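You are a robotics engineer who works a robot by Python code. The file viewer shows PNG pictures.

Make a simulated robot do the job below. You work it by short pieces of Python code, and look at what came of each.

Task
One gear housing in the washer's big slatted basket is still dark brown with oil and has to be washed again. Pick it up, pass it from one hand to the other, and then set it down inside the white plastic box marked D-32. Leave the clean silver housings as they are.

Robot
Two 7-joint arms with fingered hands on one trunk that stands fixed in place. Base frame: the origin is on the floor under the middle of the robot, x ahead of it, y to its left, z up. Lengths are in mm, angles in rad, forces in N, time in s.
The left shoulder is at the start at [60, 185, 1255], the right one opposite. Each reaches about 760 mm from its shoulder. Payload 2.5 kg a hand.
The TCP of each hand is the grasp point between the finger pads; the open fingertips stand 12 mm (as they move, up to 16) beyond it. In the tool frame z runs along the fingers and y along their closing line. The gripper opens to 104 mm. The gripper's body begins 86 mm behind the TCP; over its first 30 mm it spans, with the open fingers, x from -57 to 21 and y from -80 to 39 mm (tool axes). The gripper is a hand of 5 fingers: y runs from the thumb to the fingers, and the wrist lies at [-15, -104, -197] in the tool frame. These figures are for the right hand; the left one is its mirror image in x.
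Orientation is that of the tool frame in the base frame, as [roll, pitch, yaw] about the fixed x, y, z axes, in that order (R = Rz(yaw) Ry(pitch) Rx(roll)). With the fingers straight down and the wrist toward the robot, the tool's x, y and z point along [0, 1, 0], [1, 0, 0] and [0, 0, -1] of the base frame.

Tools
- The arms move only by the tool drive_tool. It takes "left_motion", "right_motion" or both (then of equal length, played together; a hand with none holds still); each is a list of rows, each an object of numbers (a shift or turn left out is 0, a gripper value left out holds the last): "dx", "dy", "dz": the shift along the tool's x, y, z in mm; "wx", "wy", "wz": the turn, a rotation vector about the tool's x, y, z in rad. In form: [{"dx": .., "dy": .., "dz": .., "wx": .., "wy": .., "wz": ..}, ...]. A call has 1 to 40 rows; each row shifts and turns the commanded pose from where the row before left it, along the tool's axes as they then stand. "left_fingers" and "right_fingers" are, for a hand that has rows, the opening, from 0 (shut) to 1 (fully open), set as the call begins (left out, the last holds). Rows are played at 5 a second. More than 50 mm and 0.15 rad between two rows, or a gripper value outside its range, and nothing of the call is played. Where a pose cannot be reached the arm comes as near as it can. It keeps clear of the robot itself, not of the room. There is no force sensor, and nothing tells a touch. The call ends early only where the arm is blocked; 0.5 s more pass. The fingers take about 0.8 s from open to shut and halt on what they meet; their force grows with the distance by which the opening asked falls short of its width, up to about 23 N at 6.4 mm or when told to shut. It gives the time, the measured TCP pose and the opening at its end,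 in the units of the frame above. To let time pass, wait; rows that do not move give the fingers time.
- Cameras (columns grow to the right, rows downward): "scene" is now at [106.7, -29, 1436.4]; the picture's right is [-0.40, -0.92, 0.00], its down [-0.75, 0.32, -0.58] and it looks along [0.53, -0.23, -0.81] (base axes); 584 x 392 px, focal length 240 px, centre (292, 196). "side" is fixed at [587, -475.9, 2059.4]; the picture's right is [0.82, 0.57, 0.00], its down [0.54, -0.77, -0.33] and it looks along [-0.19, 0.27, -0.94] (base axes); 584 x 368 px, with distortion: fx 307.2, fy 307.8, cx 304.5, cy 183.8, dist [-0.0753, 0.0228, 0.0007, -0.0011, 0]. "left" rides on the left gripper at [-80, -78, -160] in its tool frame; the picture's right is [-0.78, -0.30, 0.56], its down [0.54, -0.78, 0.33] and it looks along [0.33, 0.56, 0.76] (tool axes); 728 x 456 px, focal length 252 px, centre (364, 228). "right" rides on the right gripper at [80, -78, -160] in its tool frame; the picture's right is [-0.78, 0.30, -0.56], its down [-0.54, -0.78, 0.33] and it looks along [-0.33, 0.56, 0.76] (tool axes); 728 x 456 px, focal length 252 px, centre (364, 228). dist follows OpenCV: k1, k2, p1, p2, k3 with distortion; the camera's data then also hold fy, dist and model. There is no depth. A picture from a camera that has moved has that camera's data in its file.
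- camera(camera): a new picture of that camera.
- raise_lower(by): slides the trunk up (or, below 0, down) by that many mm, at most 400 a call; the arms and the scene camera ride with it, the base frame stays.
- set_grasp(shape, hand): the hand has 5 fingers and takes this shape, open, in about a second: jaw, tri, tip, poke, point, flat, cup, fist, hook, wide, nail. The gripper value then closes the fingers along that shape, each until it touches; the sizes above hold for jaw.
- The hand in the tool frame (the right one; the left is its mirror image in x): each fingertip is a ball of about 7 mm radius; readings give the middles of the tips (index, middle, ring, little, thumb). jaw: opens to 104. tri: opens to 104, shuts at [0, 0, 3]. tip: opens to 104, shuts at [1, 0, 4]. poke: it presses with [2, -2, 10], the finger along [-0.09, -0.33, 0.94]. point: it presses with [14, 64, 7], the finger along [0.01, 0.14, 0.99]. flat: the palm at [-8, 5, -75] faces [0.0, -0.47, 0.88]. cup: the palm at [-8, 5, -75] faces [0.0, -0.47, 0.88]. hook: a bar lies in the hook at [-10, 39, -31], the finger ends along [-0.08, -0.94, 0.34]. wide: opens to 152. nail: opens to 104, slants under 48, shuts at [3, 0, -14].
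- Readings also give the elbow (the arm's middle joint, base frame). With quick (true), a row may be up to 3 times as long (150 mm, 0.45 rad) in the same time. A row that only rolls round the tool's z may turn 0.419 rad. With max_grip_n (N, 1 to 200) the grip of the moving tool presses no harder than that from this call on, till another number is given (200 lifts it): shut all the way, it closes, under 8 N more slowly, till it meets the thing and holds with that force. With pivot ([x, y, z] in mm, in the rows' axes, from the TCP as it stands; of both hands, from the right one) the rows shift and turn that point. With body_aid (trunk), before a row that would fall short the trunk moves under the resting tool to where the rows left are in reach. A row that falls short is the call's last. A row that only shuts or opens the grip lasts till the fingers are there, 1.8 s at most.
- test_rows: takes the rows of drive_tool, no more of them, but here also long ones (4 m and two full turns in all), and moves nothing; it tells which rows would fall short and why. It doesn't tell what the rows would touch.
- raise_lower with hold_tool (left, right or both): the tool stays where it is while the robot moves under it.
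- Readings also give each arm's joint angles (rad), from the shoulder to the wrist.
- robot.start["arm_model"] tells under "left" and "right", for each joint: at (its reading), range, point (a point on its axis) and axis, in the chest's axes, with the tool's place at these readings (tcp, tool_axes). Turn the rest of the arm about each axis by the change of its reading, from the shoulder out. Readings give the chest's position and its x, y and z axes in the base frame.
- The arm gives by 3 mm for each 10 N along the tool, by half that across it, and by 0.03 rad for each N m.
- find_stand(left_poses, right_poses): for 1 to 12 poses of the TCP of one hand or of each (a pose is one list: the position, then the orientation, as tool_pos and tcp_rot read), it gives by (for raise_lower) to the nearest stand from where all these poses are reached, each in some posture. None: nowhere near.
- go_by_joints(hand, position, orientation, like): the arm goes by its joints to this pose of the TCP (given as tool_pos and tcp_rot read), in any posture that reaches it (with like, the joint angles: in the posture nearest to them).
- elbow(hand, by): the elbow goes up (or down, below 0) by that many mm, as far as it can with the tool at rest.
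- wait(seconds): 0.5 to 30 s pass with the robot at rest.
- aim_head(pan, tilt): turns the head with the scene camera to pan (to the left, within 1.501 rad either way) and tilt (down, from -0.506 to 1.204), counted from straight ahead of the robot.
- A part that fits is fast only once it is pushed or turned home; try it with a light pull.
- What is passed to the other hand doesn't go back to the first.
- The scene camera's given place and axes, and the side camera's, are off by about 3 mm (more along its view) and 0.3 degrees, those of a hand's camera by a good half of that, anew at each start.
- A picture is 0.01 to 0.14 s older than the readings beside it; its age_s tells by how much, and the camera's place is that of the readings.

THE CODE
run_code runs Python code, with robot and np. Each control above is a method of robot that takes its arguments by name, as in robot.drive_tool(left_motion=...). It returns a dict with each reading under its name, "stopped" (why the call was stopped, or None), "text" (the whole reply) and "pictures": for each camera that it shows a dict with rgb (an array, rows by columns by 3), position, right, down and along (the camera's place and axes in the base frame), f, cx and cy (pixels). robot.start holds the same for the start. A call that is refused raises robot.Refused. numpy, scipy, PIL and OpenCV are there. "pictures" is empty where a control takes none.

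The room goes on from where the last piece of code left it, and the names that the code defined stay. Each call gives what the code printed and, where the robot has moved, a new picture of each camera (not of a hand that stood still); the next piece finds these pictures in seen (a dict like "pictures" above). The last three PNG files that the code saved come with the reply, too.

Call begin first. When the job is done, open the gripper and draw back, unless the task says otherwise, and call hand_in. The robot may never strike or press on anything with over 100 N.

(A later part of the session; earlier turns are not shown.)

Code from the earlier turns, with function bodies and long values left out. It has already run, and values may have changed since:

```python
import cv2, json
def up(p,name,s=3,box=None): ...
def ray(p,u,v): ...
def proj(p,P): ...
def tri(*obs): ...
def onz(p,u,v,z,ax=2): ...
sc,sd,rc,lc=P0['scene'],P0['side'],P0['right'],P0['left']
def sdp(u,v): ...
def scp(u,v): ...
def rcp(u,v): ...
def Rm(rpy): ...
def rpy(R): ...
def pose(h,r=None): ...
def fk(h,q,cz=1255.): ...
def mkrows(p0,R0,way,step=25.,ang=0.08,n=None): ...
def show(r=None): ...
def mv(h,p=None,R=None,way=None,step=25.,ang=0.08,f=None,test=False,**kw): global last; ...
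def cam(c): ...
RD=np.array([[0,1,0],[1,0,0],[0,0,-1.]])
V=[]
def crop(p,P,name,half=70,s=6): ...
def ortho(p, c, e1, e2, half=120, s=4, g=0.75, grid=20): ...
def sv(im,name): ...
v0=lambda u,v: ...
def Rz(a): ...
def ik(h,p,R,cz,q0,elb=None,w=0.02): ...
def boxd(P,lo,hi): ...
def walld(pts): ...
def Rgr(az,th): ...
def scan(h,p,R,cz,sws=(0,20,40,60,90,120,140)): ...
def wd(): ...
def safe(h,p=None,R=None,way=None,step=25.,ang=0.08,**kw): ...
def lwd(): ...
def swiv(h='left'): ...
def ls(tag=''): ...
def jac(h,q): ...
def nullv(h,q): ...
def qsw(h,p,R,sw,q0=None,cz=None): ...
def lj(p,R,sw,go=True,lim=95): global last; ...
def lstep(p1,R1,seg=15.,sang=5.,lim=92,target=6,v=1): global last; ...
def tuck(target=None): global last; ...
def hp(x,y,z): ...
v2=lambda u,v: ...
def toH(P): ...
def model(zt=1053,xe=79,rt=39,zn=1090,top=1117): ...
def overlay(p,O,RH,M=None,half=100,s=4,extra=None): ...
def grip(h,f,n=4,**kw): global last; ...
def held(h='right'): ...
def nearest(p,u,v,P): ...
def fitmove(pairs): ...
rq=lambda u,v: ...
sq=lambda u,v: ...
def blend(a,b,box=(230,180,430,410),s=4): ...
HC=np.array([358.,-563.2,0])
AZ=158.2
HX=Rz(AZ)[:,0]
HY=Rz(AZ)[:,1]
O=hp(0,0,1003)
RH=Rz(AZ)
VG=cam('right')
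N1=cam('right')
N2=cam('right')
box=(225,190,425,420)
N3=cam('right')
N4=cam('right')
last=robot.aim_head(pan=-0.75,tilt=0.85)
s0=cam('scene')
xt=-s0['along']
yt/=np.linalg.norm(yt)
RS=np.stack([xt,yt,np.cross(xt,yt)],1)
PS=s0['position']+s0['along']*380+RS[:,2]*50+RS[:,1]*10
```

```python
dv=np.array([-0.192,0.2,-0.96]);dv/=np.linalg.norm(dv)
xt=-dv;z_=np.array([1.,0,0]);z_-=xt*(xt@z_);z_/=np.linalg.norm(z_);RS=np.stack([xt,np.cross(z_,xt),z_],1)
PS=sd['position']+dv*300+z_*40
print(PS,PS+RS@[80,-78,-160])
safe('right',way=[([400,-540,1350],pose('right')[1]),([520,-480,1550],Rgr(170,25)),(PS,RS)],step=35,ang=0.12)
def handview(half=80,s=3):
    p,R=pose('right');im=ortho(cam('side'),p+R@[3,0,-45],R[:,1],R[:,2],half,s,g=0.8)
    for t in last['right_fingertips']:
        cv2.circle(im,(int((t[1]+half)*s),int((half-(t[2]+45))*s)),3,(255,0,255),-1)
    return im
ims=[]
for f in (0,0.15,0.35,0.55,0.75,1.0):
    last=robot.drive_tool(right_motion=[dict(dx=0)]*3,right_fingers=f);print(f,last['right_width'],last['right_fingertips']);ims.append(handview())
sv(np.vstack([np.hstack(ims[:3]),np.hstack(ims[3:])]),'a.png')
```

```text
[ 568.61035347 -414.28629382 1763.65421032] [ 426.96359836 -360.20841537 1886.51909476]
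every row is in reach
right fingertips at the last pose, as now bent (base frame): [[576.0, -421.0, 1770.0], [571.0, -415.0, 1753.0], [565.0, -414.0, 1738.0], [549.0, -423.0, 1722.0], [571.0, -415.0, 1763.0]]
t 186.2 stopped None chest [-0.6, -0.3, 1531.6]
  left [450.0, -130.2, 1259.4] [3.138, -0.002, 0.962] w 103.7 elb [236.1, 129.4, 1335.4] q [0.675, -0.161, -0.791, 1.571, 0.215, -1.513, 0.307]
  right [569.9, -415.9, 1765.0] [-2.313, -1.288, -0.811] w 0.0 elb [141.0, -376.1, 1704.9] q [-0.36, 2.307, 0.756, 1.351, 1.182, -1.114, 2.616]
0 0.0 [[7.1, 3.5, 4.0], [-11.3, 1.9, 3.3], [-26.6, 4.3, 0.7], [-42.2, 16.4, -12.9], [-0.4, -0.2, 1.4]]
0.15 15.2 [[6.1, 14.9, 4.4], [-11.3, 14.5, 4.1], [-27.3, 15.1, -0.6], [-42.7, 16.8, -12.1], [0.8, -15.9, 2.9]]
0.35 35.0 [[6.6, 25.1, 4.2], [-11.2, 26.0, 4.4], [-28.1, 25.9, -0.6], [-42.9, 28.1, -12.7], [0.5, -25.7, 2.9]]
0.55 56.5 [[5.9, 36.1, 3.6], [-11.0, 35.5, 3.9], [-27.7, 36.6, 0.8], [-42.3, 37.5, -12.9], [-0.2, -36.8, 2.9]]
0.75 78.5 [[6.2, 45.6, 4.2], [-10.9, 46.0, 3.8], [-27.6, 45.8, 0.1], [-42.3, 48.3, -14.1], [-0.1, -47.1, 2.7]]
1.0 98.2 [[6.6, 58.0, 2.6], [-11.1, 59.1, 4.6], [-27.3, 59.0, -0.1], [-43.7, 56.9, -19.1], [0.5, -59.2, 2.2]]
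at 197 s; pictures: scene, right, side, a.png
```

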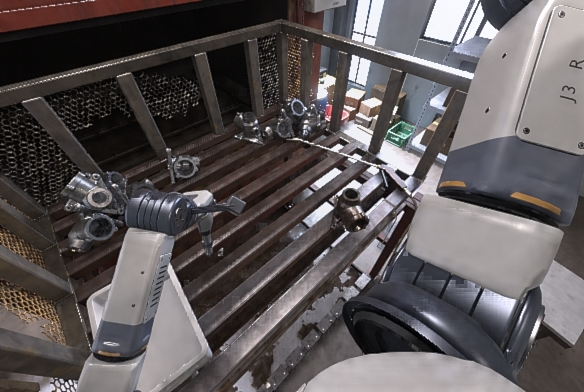

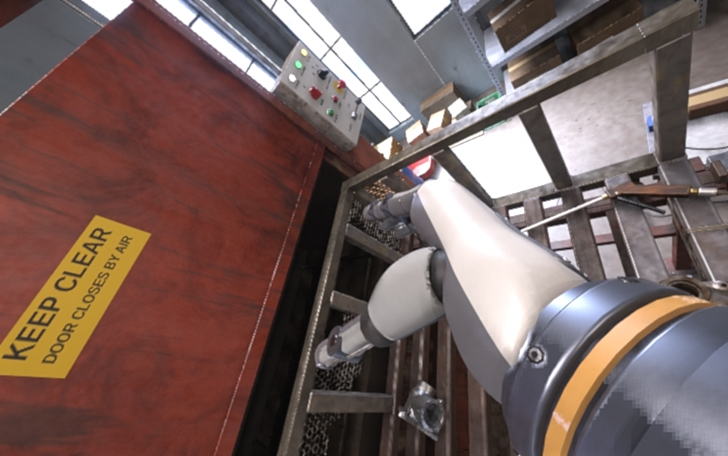

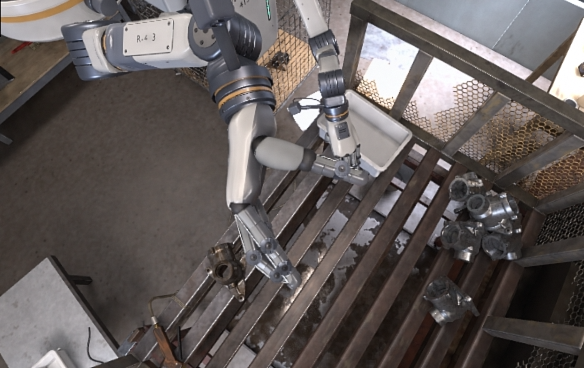

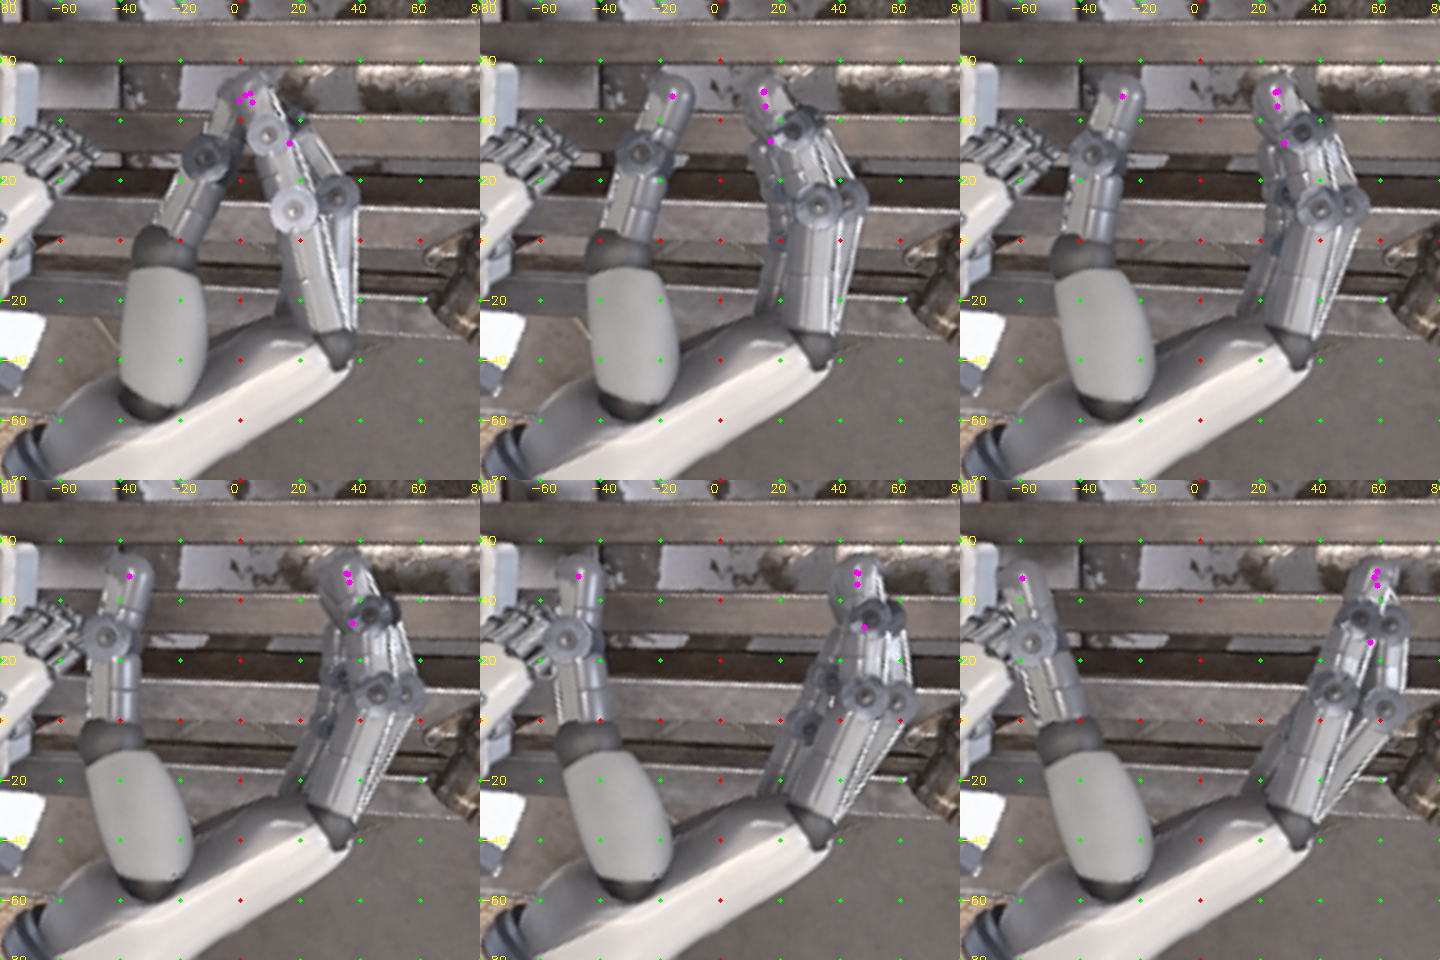

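```python
def shp(s,h='right'):
    global last
    last=robot.set_grasp(shape=s,hand=h)
ims=[]
for s,fs in [('tri',(0.15,)),('tip',(0.15,)),('nail',(0.45,0.25,0.08)),('hook',(1,0.4)),('cup',(0.7,0.4)),('point',(1,)),('poke',(1,)),('flat',(0.5,))]:
    shp(s)
    for f in fs:
        last=robot.drive_tool(right_motion=[dict(dx=0)]*3,right_fingers=f);print(s,f,last['right_width'],last['right_fingertips'])
        im=handview(90,2);cv2.putText(im,'%s %.2f'%(s,f),(200,350),0,0.6,(255,0,0),2);ims.append(im)
shp('jaw')
sv(np.vstack([np.hstack(ims[i:i+4]) for i in (0,4,8)]),'a.png')
```

```text
tri 0.15 14.7 [[8.6, 15.3, 3.2], [-9.3, 14.4, 4.3], [-25.0, -7.8, -55.9], [-37.6, -8.4, -63.1], [-0.7, -14.9, 3.6]]
tip 0.15 15.1 [[0.2, 13.9, 3.7], [-8.7, -3.8, -48.0], [-25.0, -7.8, -55.9], [-36.3, -7.9, -62.4], [1.1, -14.8, 2.6]]
nail 0.45 46.0 [[1.3, 29.7, -14.4], [-9.2, -4.2, -46.6], [-24.4, -6.5, -54.9], [-36.6, -7.3, -62.2], [1.5, -31.1, -14.0]]
nail 0.25 26.1 [[1.4, 20.2, -13.4], [-9.2, -4.2, -46.6], [-24.4, -6.5, -54.9], [-36.3, -7.9, -60.8], [2.3, -20.9, -15.4]]
nail 0.08 8.6 [[4.4, 10.8, -14.5], [-9.2, -4.2, -46.6], [-24.4, -6.5, -54.9], [-36.7, -7.8, -61.6], [3.4, -11.5, -15.3]]
hook 1 39.6 [[8.0, 34.2, -16.9], [-10.2, 36.6, -11.2], [-27.8, 31.5, -16.1], [-45.9, 21.0, -30.9], [49.5, 48.0, -42.2]]
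hook 0.4 16.1 [[6.7, 9.5, -36.9], [-10.2, 9.6, -32.1], [-27.2, 6.3, -38.1], [-44.2, 2.4, -49.2], [48.0, 49.2, -41.1]]
cup 0.7 41.1 [[18.0, 90.3, -19.4], [-9.3, 100.7, -14.5], [-36.5, 92.6, -19.1], [-62.9, 70.9, -32.4], [53.6, 41.6, -34.9]]
cup 0.4 24.4 [[16.4, 82.1, -10.8], [-8.4, 90.0, -5.1], [-35.4, 81.5, -9.8], [-60.0, 61.7, -24.5], [53.7, 41.4, -34.8]]
point 1 96.1 [[14.2, 63.5, 0.7], [-9.7, -6.4, -57.0], [-25.0, -10.4, -62.5], [-37.3, -10.2, -66.8], [18.2, 30.3, -26.5]]
poke 1 0.0 [[3.3, 0.3, 4.0], [-9.1, -4.4, -46.8], [-24.3, -7.0, -55.1], [-37.5, -7.3, -60.5], [6.4, -2.9, -41.3]]
flat 0.5 0.0 [[10.7, 96.4, -25.0], [-11.0, 106.5, -19.2], [-32.4, 94.3, -20.0], [-54.6, 76.3, -35.4], [40.0, 57.0, -47.3]]
at 230 s; pictures: scene, side, a.png
```

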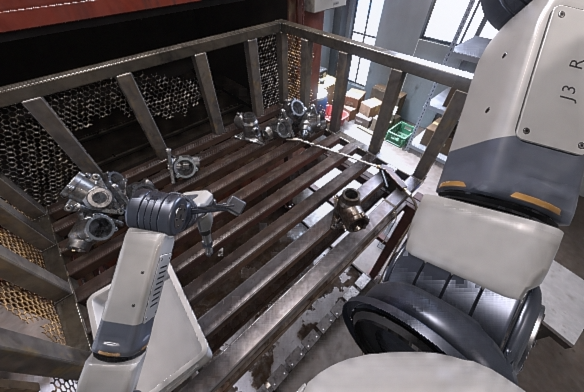

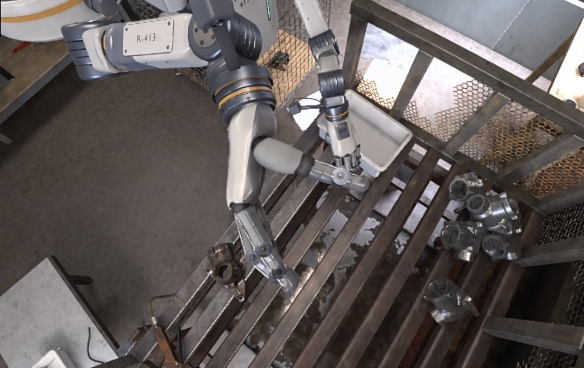

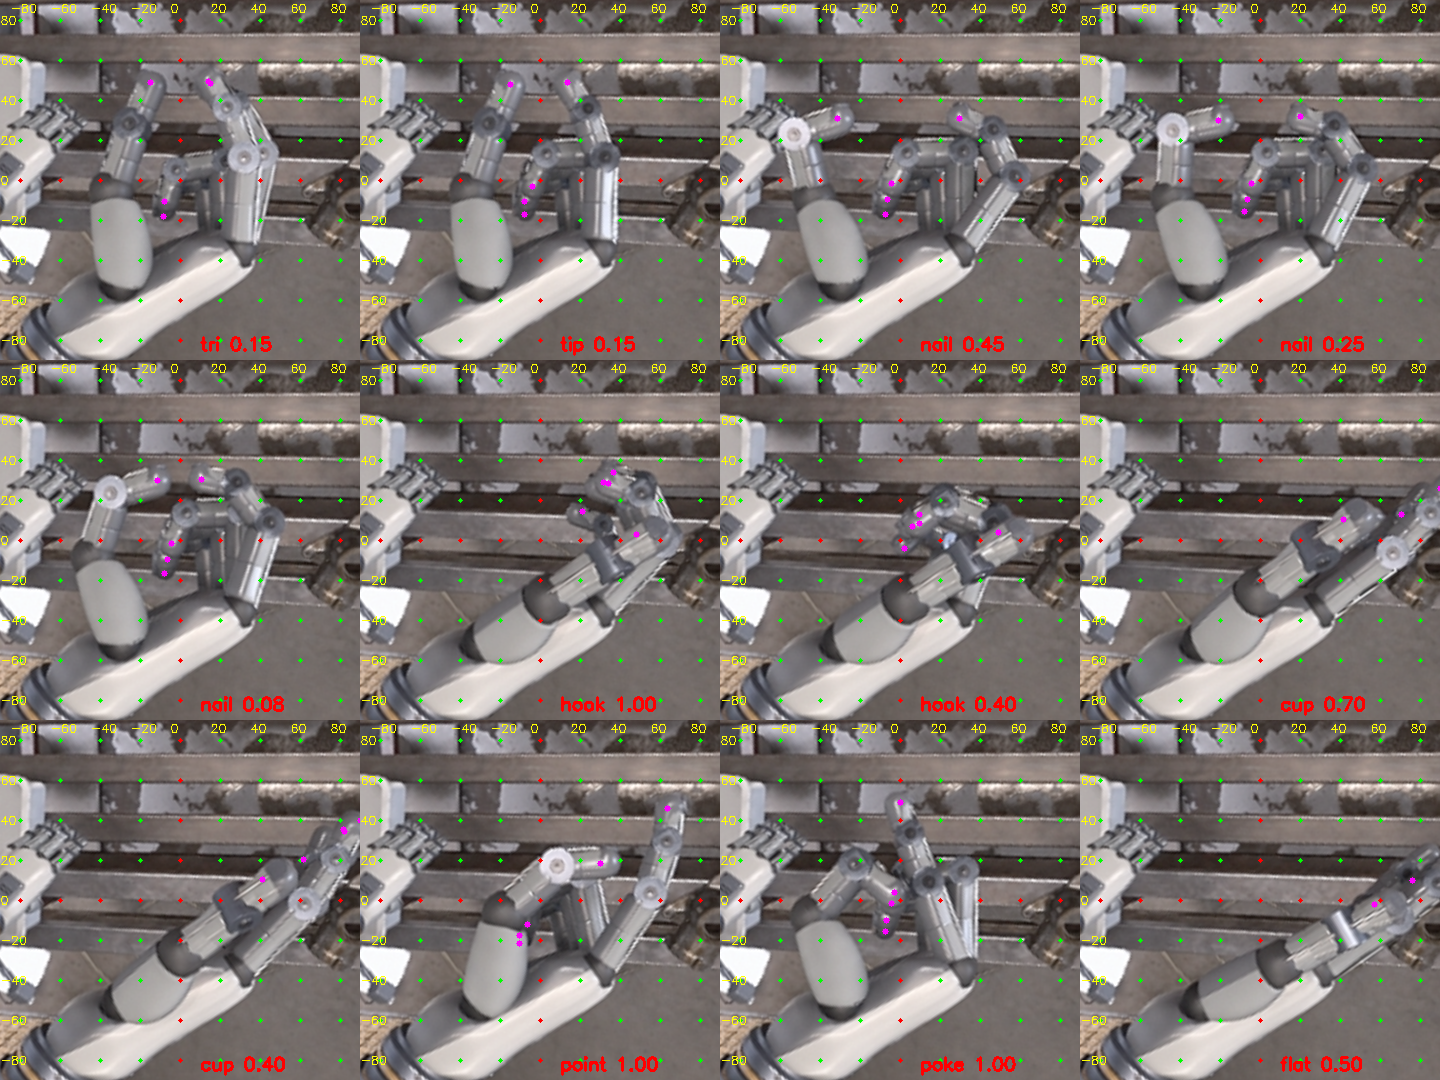

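```python
last=robot.aim_head(pan=-0.9,tilt=1.0)
RW=Rz(-77)@RD
safe('right',way=[([520,-480,1550],Rgr(170,25)),([420,-560,1350],Rz(-70)@RD),([370,-600,1200],RW)],step=35,ang=0.12,f=0.28)
V.append(cam('right'));print(V[-1]['position'])
sv(np.hstack([ortho(V[-1],[358,-563,z],[0,-1,0],[1,0,0],120,3) for z in (1118,1013)]),'a.png')
sv(overlay(V[-1],O,RH),'b.png')
```

```text
every row is in reach
right fingertips at the last pose, as now bent (base frame): [[390.0, -655.0, 1196.0], [373.0, -659.0, 1195.0], [356.0, -663.0, 1199.0], [341.0, -664.0, 1218.0], [357.0, -540.0, 1199.0]]
t 236.7 stopped None chest [-0.4, 0.1, 1531.6]
  left [450.1, -129.9, 1259.3] [3.138, -0.002, 0.962] w 103.7 elb [236.1, 129.4, 1335.4] q [0.675, -0.161, -0.791, 1.573, 0.215, -1.513, 0.307]
  right [370.0, -597.6, 1199.2] [-3.139, -0.002, 0.226] w 28.9 elb [137.5, -442.3, 1560.3] q [-0.977, 1.854, 0.209, 1.358, 1.094, -0.785, 1.775]
[ 428.8 -504.5 1360. ]
origin 192 244 s 4
at 237 s; pictures: scene, right, side, a.png, b.png
```

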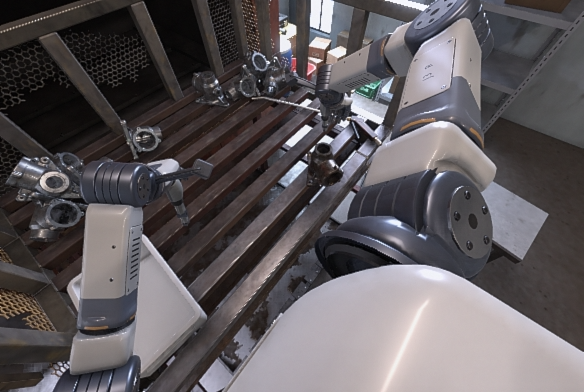

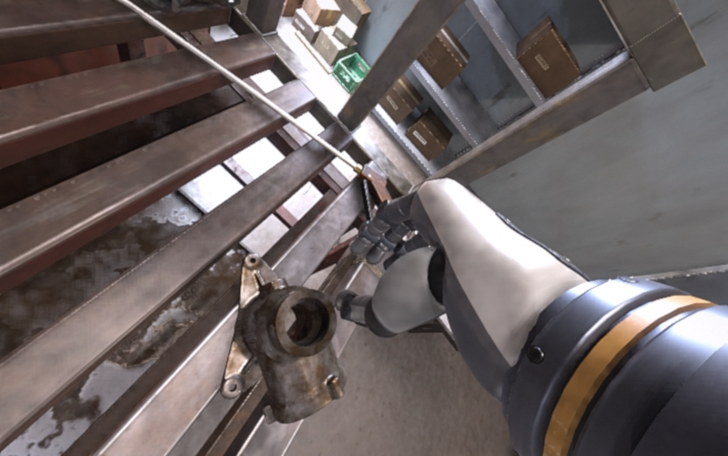

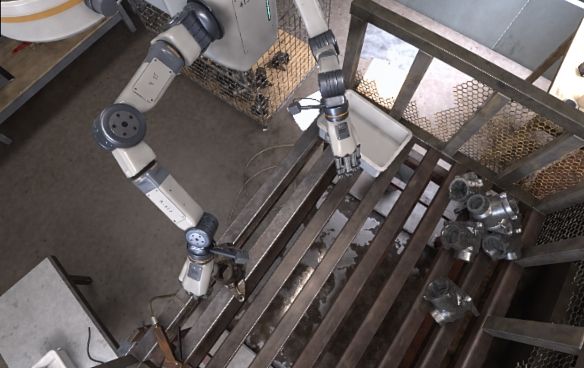

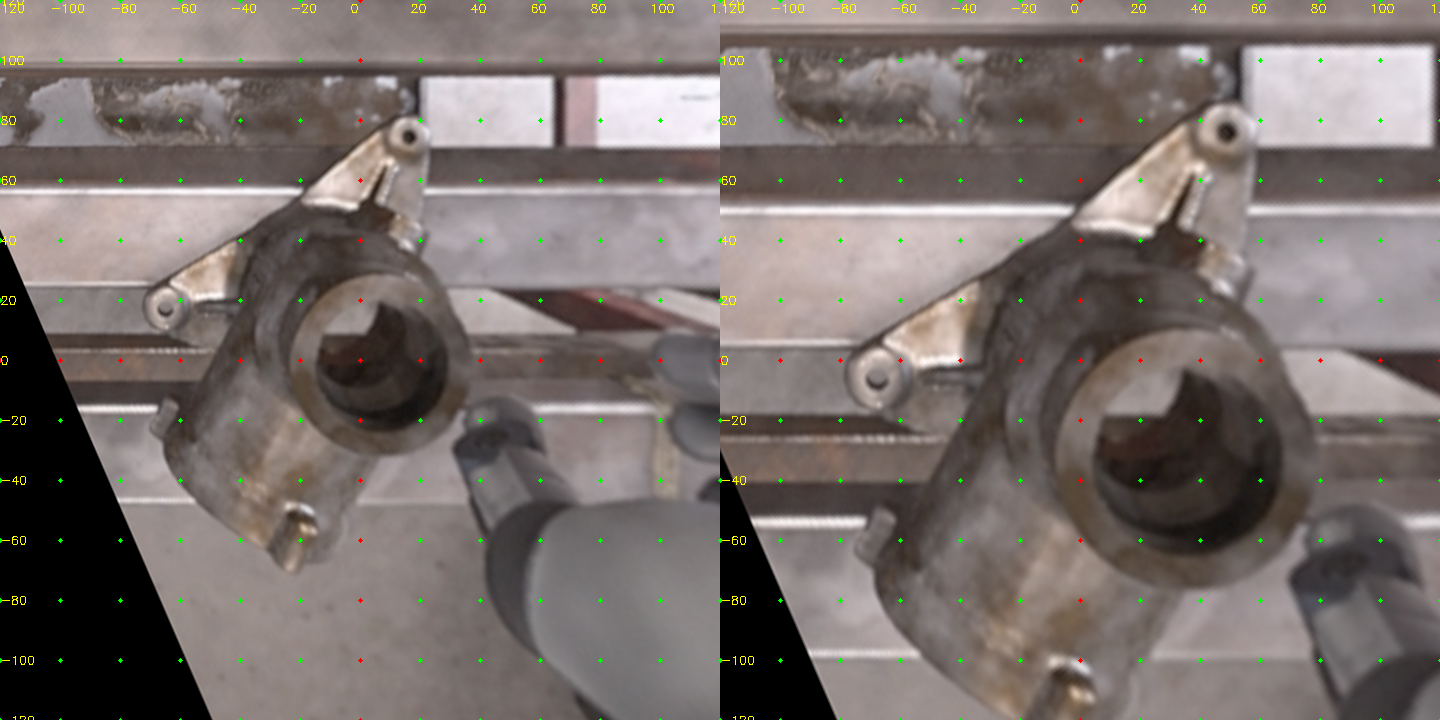

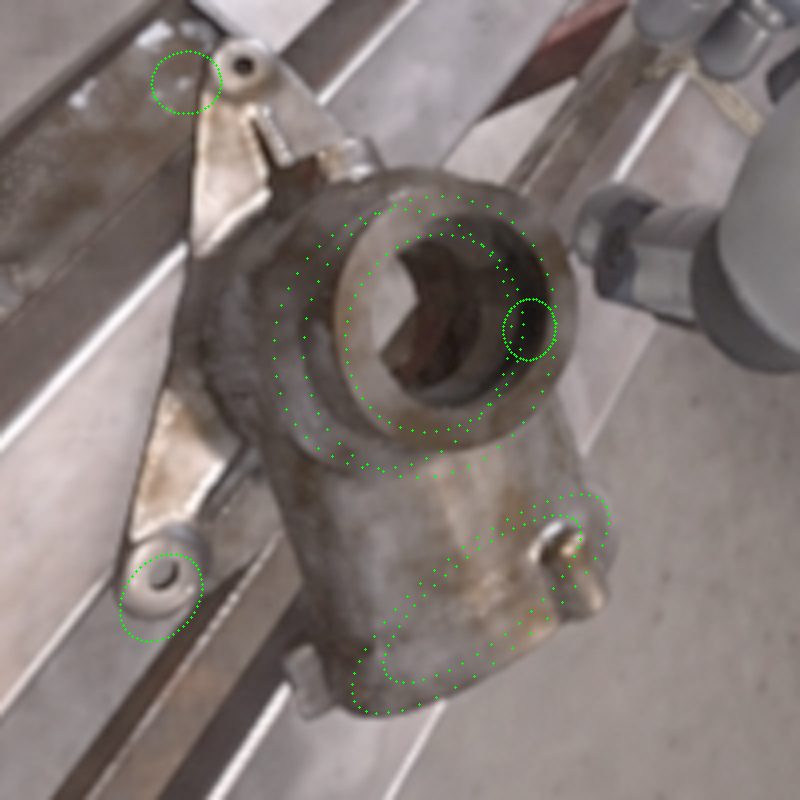

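```python
def seth(x,y,az):
    global HC,AZ,HX,HY,O,RH
    HC=np.array([x,y,0.]);AZ=az;HX=Rz(AZ)[:,0];HY=Rz(AZ)[:,1];O=hp(0,0,1003);RH=Rz(AZ)
seth(357,-570,151.4)
GW=hp(0,0,1072)+30*RW[:,1]
safe('right',way=[(GW+[0,0,90],RW),(GW+[0,0,50],RW)],step=15)
V.append(cam('right'));print(last['right_fingertips'])
sv(overlay(V[-1],O,RH,half=100,s=5),'a.png')
```

```text
right hand would fall short: row 4, 5, 6 (row 4: joint 1 at its end (1 is at the shoulder); short by 15.0 mm and 0.0 rad; another posture of the arm reaches the last pose; with body_aid the robot looks for a place from which the rows are in reach)
right fingertips at the last pose, as now bent (base frame): [[375.0, -620.0, 1118.0], [358.0, -625.0, 1119.0], [342.0, -628.0, 1122.0], [329.0, -633.0, 1135.0], [359.0, -578.0, 1119.0]]
NOT MOVED
[[5.9, 20.9, 4.0], [-11.4, 22.0, 3.5], [-27.5, 22.4, 1.1], [-42.6, 23.8, -12.1], [-0.4, -22.7, 3.1]]
origin 194 240 s 5
at 237 s; pictures: scene, side, a.png
```

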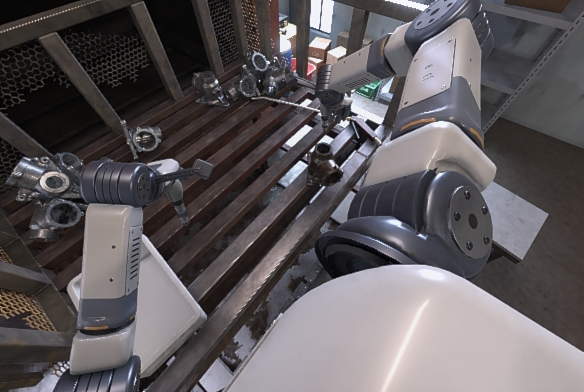

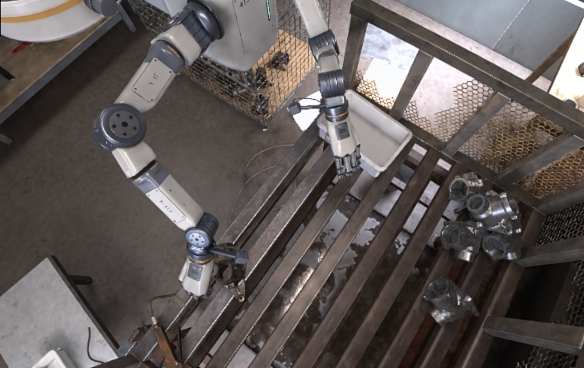

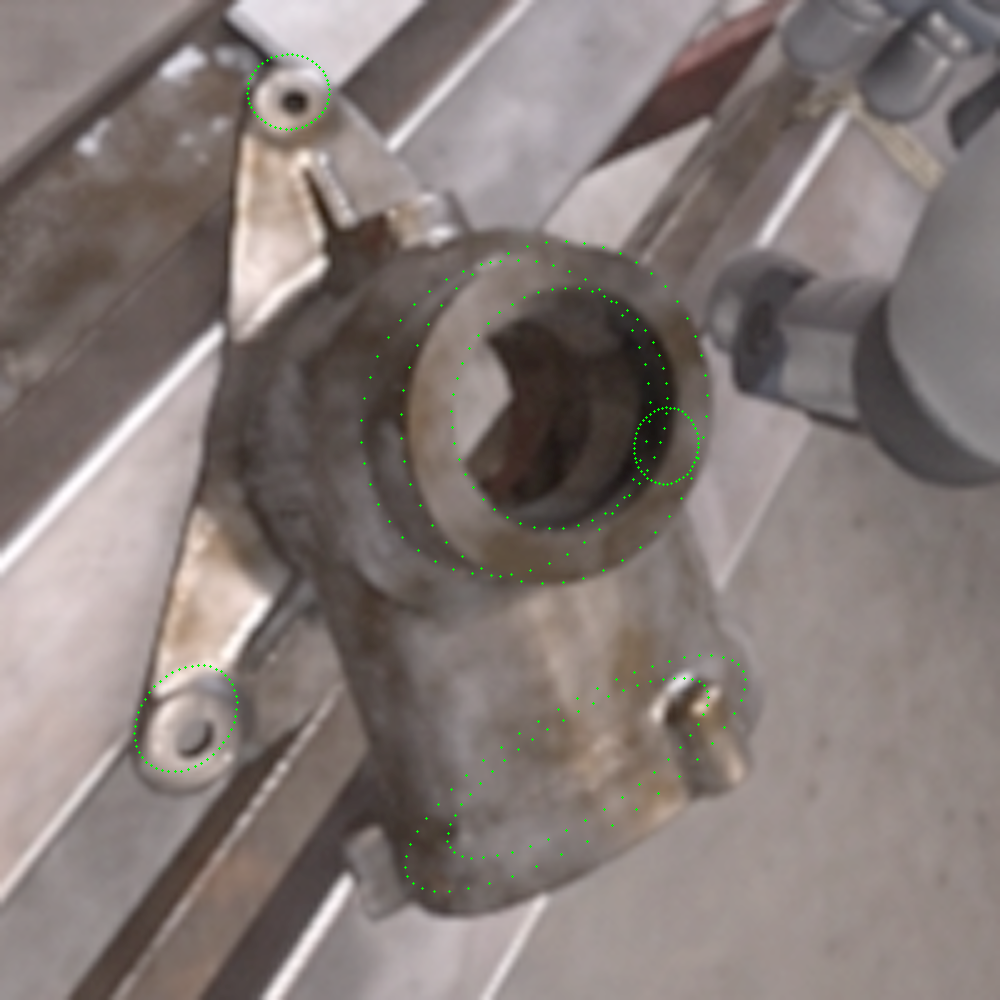

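```python
last=robot.elbow(hand='right',by=-150);show()
safe('right',way=[(GW+[0,0,90],RW),(GW+[0,0,50],RW)],step=15)
V.append(cam('right'));print(last['right_fingertips'])
sv(overlay(V[-1],O,RH,half=100,s=5),'a.png')
```

```text
t 237.7 stopped None chest [-0.7, 0.2, 1532.1]
  left [449.9, -130.0, 1259.6] [3.138, -0.002, 0.962] w 103.7 elb [239.2, 131.1, 1335.2] q [0.688, -0.152, -0.801, 1.573, 0.229, -1.515, 0.321]
  right [369.5, -597.6, 1199.2] [-3.139, -0.002, 0.224] w 28.9 elb [122.8, -450.7, 1542.8] q [-1.094, 1.763, 0.449, 1.361, 1.021, -0.874, 1.707]
right hand would fall short: row 4, 5, 6 (row 4: joint 1 at its end (1 is at the shoulder); short by 13.0 mm and 0.0 rad; another posture of the arm reaches the last pose; with body_aid the robot looks for a place from which the rows are in reach)
right fingertips at the last pose, as now bent (base frame): [[375.0, -620.0, 1118.0], [359.0, -624.0, 1119.0], [342.0, -628.0, 1122.0], [329.0, -633.0, 1135.0], [359.0, -578.0, 1119.0]]
NOT MOVED
[[5.9, 20.9, 4.0], [-11.4, 22.0, 3.5], [-27.5, 22.4, 1.1], [-42.6, 23.8, -12.1], [-0.4, -22.7, 3.1]]
origin 194 240 s 5
at 238 s; pictures: scene, side, a.png
```

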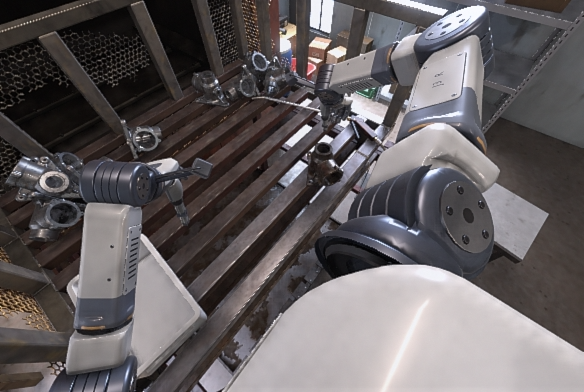

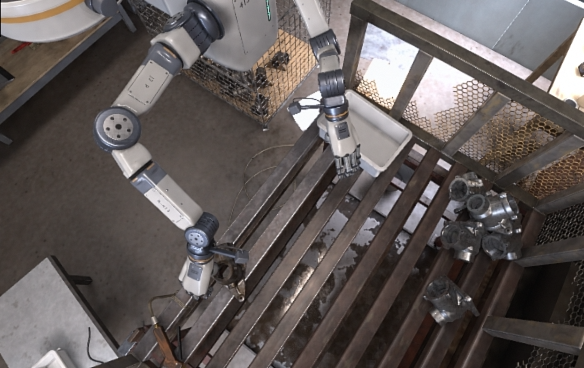

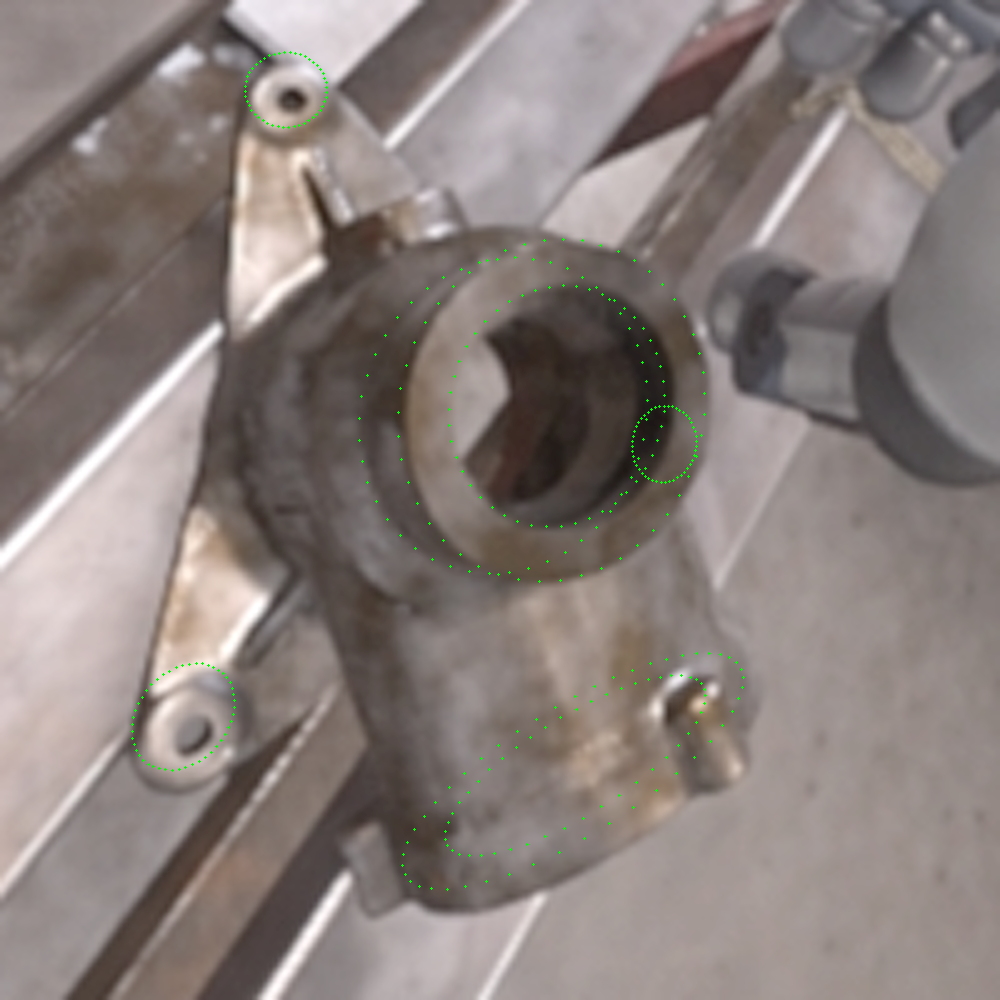

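```python
safe('right',[390,-600,1290],RW)
q,err,pts,m=qsw('right',[400,-620,1290],RW,50,q0=[-0.2,0.9,0.1,1.4,0.5,-0.9,1.0]);print(q.round(2),err,pts[3])
last=robot.go_by_joints(hand='right',position=[400,-620,1290],orientation=[float(x) for x in rpy(RW)],like=[float(x) for x in q]);show();wd()
mv('right',way=[(GW+[0,0,90],RW),(GW,RW)],step=15,test=True)
```

```text
every row is in reach
right fingertips at the last pose, as now bent (base frame): [[402.0, -620.0, 1286.0], [385.0, -625.0, 1286.0], [369.0, -629.0, 1289.0], [356.0, -634.0, 1302.0], [386.0, -579.0, 1287.0]]
t 239.1 stopped None chest [-0.6, 0.1, 1532.5]
  left [450.1, -129.9, 1259.4] [3.138, -0.002, 0.962] w 103.7 elb [236.1, 130.9, 1334.6] q [0.688, -0.15, -0.803, 1.573, 0.229, -1.513, 0.321]
  right [390.1, -601.3, 1290.9] [-3.139, -0.002, 0.226] w 28.9 elb [105.9, -450.4, 1557.4] q [-0.691, 1.731, 0.377, 1.381, 1.089, -1.126, 1.459]
[ 0.41  1.06  0.09  1.24  0.39 -1.5   0.94] 0.002108899737374551 [ 130.28652141 -421.52659451 1421.10990304]
t 241.7 stopped None chest [-0.2, 0.3, 1533.0]
  left [450.0, -129.8, 1259.2] [3.138, -0.002, 0.962] w 103.7 elb [237.0, 131.2, 1336.1] q [0.684, -0.148, -0.805, 1.571, 0.229, -1.508, 0.323]
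  right [399.9, -619.8, 1290.1] [3.141, 0.004, 0.223] w 28.9 elb [132.0, -419.2, 1421.0] q [0.415, 1.059, 0.084, 1.239, 0.387, -1.501, 0.935]
  wall dist of left arm axis 112 wrist [ 373.  -57. 1456.]
every row is in reach
right fingertips at the last pose, as now bent (base frame): [[375.0, -619.0, 1068.0], [359.0, -624.0, 1068.0], [342.0, -627.0, 1071.0], [329.0, -633.0, 1084.0], [359.0, -577.0, 1069.0]]
at 242 s; pictures: scene, right, side
```

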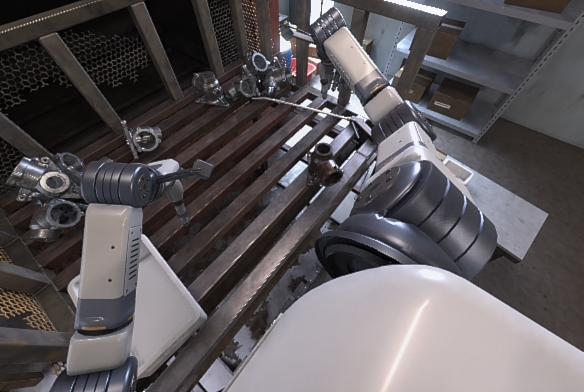

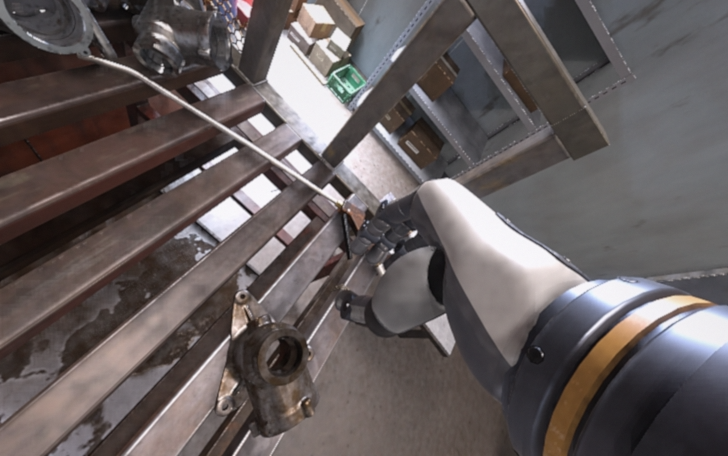

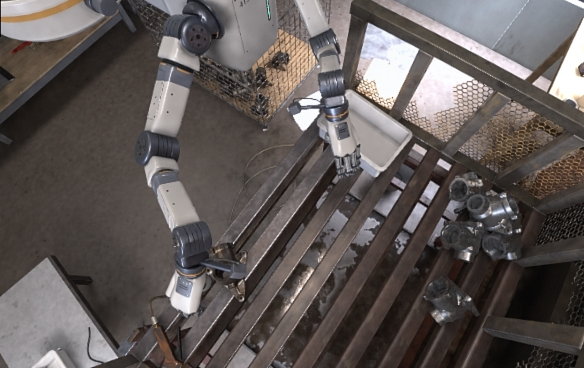

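```python
safe('right',way=[(GW+[0,0,100],RW),(GW+[0,0,55],RW)],step=18)
V.append(cam('right'));print(last['right_fingertips'])
sv(overlay(V[-1],O,RH,half=100,s=5),'a.png')
p,R=pose('right');print('thumb tip in housing frame',toH(p+R@last['right_fingertips'][4]))
```

```text
every row is in reach
right fingertips at the last pose, as now bent (base frame): [[375.0, -619.0, 1123.0], [359.0, -623.0, 1123.0], [342.0, -627.0, 1126.0], [329.0, -632.0, 1138.0], [359.0, -577.0, 1124.0]]
t 244.2 stopped None chest [-0.2, 0.2, 1533.0]
  left [450.1, -129.9, 1259.3] [3.138, -0.002, 0.962] w 103.7 elb [237.0, 131.2, 1336.1] q [0.684, -0.148, -0.805, 1.571, 0.229, -1.508, 0.323]
  right [364.4, -598.3, 1126.9] [-3.139, -0.002, 0.229] w 28.9 elb [92.7, -389.3, 1356.2] q [0.073, 0.845, 0.157, 1.18, 0.253, -1.147, 1.093]
[[5.9, 20.9, 4.0], [-11.4, 22.0, 3.5], [-27.5, 22.4, 1.1], [-42.6, 23.8, -12.1], [-0.4, -22.7, 3.1]]
origin 217 241 s 5
thumb tip in housing frame [  -4.6    4.6 1123.9]
at 244 s; pictures: scene, right, side, a.png
```

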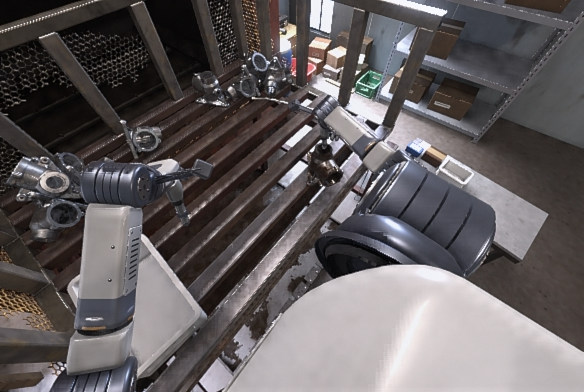

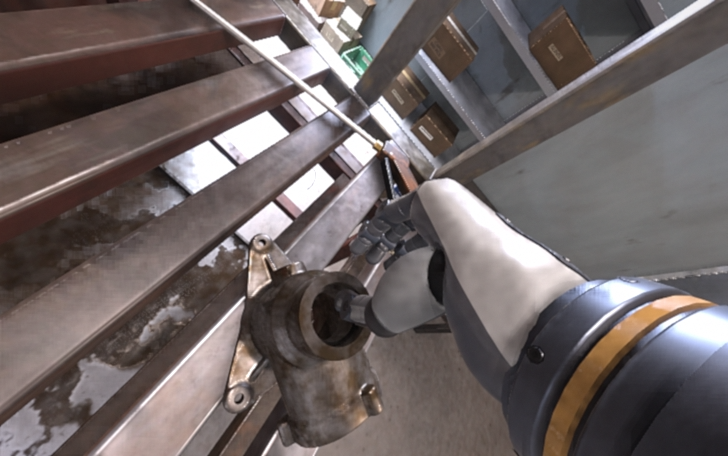

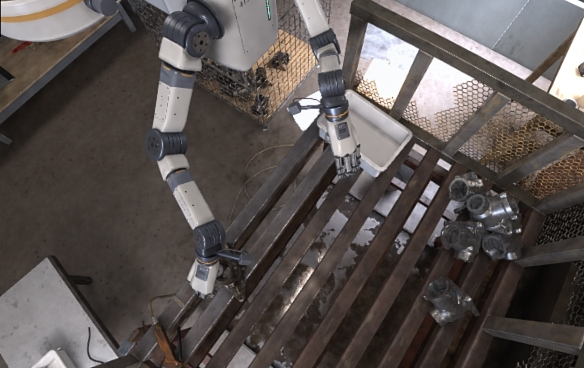

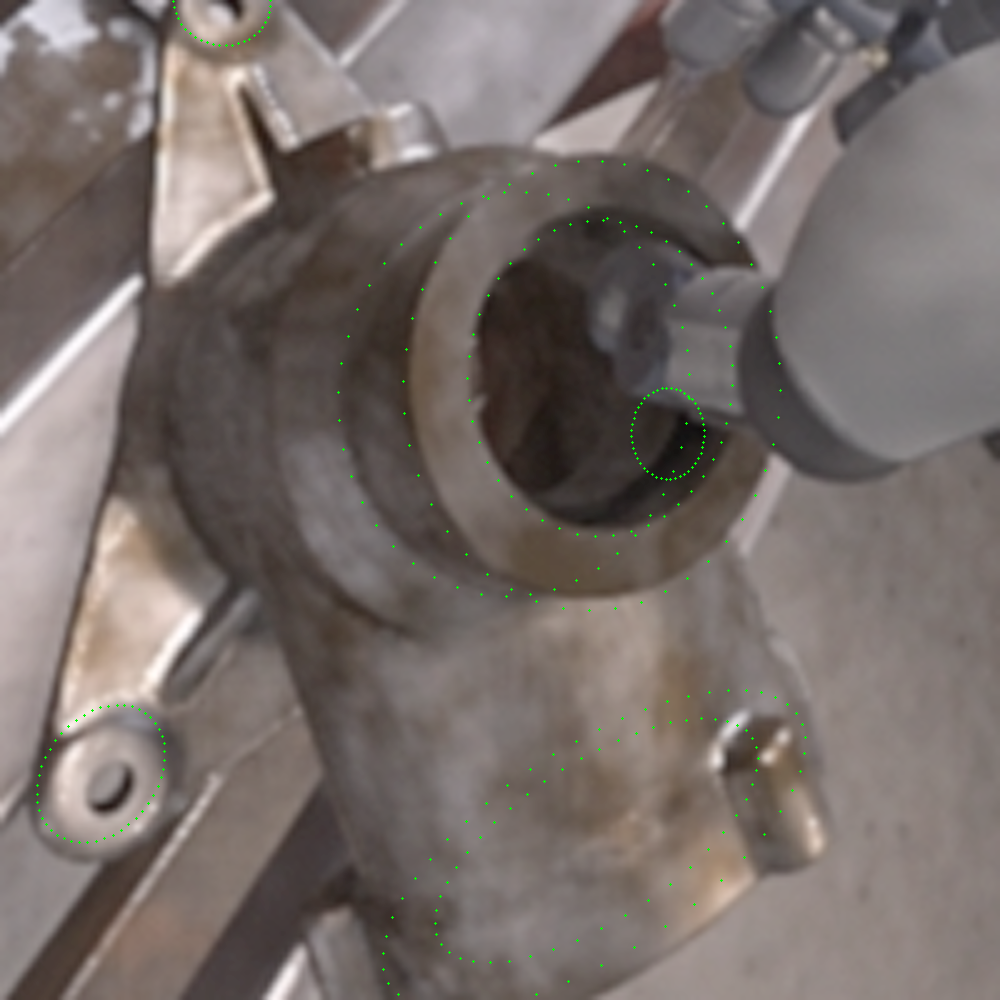

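```python
def creep(h,vec,n,tol=4.):
    global last
    p0,R=pose(h);vec=np.array(vec,float);d=R.T@vec/n
    for i in range(1,n+1):
        last=robot.drive_tool(**{h+'_motion':[dict(dx=d[0]/2,dy=d[1]/2,dz=d[2]/2)]*2})
        p=pose(h)[0];lag=(p0+vec*i/n-p)@vec/np.linalg.norm(vec)
        print(i,p,last[h+'_tcp_rot'],'lag %.1f'%lag,last[h+'_fingertips'][4],last['stopped'])
        if lag>tol or last['stopped']: return False
    return True
def tipsH(h='right'):
    p,R=pose(h)
    for t in last[h+'_fingertips']:
        x=toH(p+R@t);print('   ',t,x,'r %.1f'%np.hypot(x[0],x[1]))
if creep('right',[0,0,-55],7):
    V.append(cam('right'))
    grip('right',0.0,4);tipsH()
    VG=cam('right');sv(blend(V[-1],VG,(215,190,425,430)),'a.png')
```

```text
1 [ 364.3 -598.6 1118.7] [-3.139, -0.004, 0.229] lag -0.3 [-0.4, -22.7, 3.1] None
2 [ 364.1 -600.3 1111.2] [-3.139, -0.002, 0.229] lag 0.0 [-0.4, -22.7, 3.1] None
3 [ 364.6 -599.4 1103.9] [-3.139, -0.002, 0.229] lag 0.6 [-0.4, -22.7, 3.1] None
4 [ 364.7 -599.3 1094.1] [-3.138, -0.002, 0.229] lag -1.4 [-0.4, -22.7, 3.1] None
5 [ 364.4 -599.2 1087.1] [-3.139, -0.002, 0.229] lag -0.5 [-0.4, -22.7, 3.1] None
6 [ 365.3 -599.4 1079.6] [-3.139, -0.002, 0.229] lag -0.2 [-0.4, -22.7, 3.1] None
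7 [ 364.  -599.  1071.4] [-3.139, -0.004, 0.229] lag -0.5 [-0.4, -22.7, 3.1] None
t 251.2 stopped None chest [-0.5, 0.4, 1533.0]
  left [449.8, -129.8, 1259.5] [3.138, -0.002, 0.962] w 103.7 elb [237.0, 131.2, 1336.1] q [0.686, -0.148, -0.805, 1.571, 0.229, -1.508, 0.323]
  right [363.5, -599.4, 1070.5] [3.138, -0.001, 0.231] w 4.5 elb [112.8, -373.7, 1347.3] q [0.164, 0.761, 0.086, 0.944, 0.162, -0.956, 1.11]
  tips [[9.0, 10.3, 4.1], [-11.0, 10.3, 3.9], [-27.6, 4.3, 1.1], [-42.6, 5.7, -11.7], [-0.3, -7.5, 2.1]]
    [9.0, 10.3, 4.1] [ -33.4   24.4 1066.4] r 41.4
    [-11.0, 10.3, 3.9] [ -18.5   37.7 1066.6] r 42.0
    [-27.6, 4.3, 1.1] [  -2.1   44.3 1069.4] r 44.3
    [-42.6, 5.7, -11.7] [   8.2   55.3 1082.2] r 55.9
    [-0.3, -7.5, 2.1] [ -14.6   17.3 1068.4] r 22.6
at 251 s; pictures: scene, right, side, a.png
```

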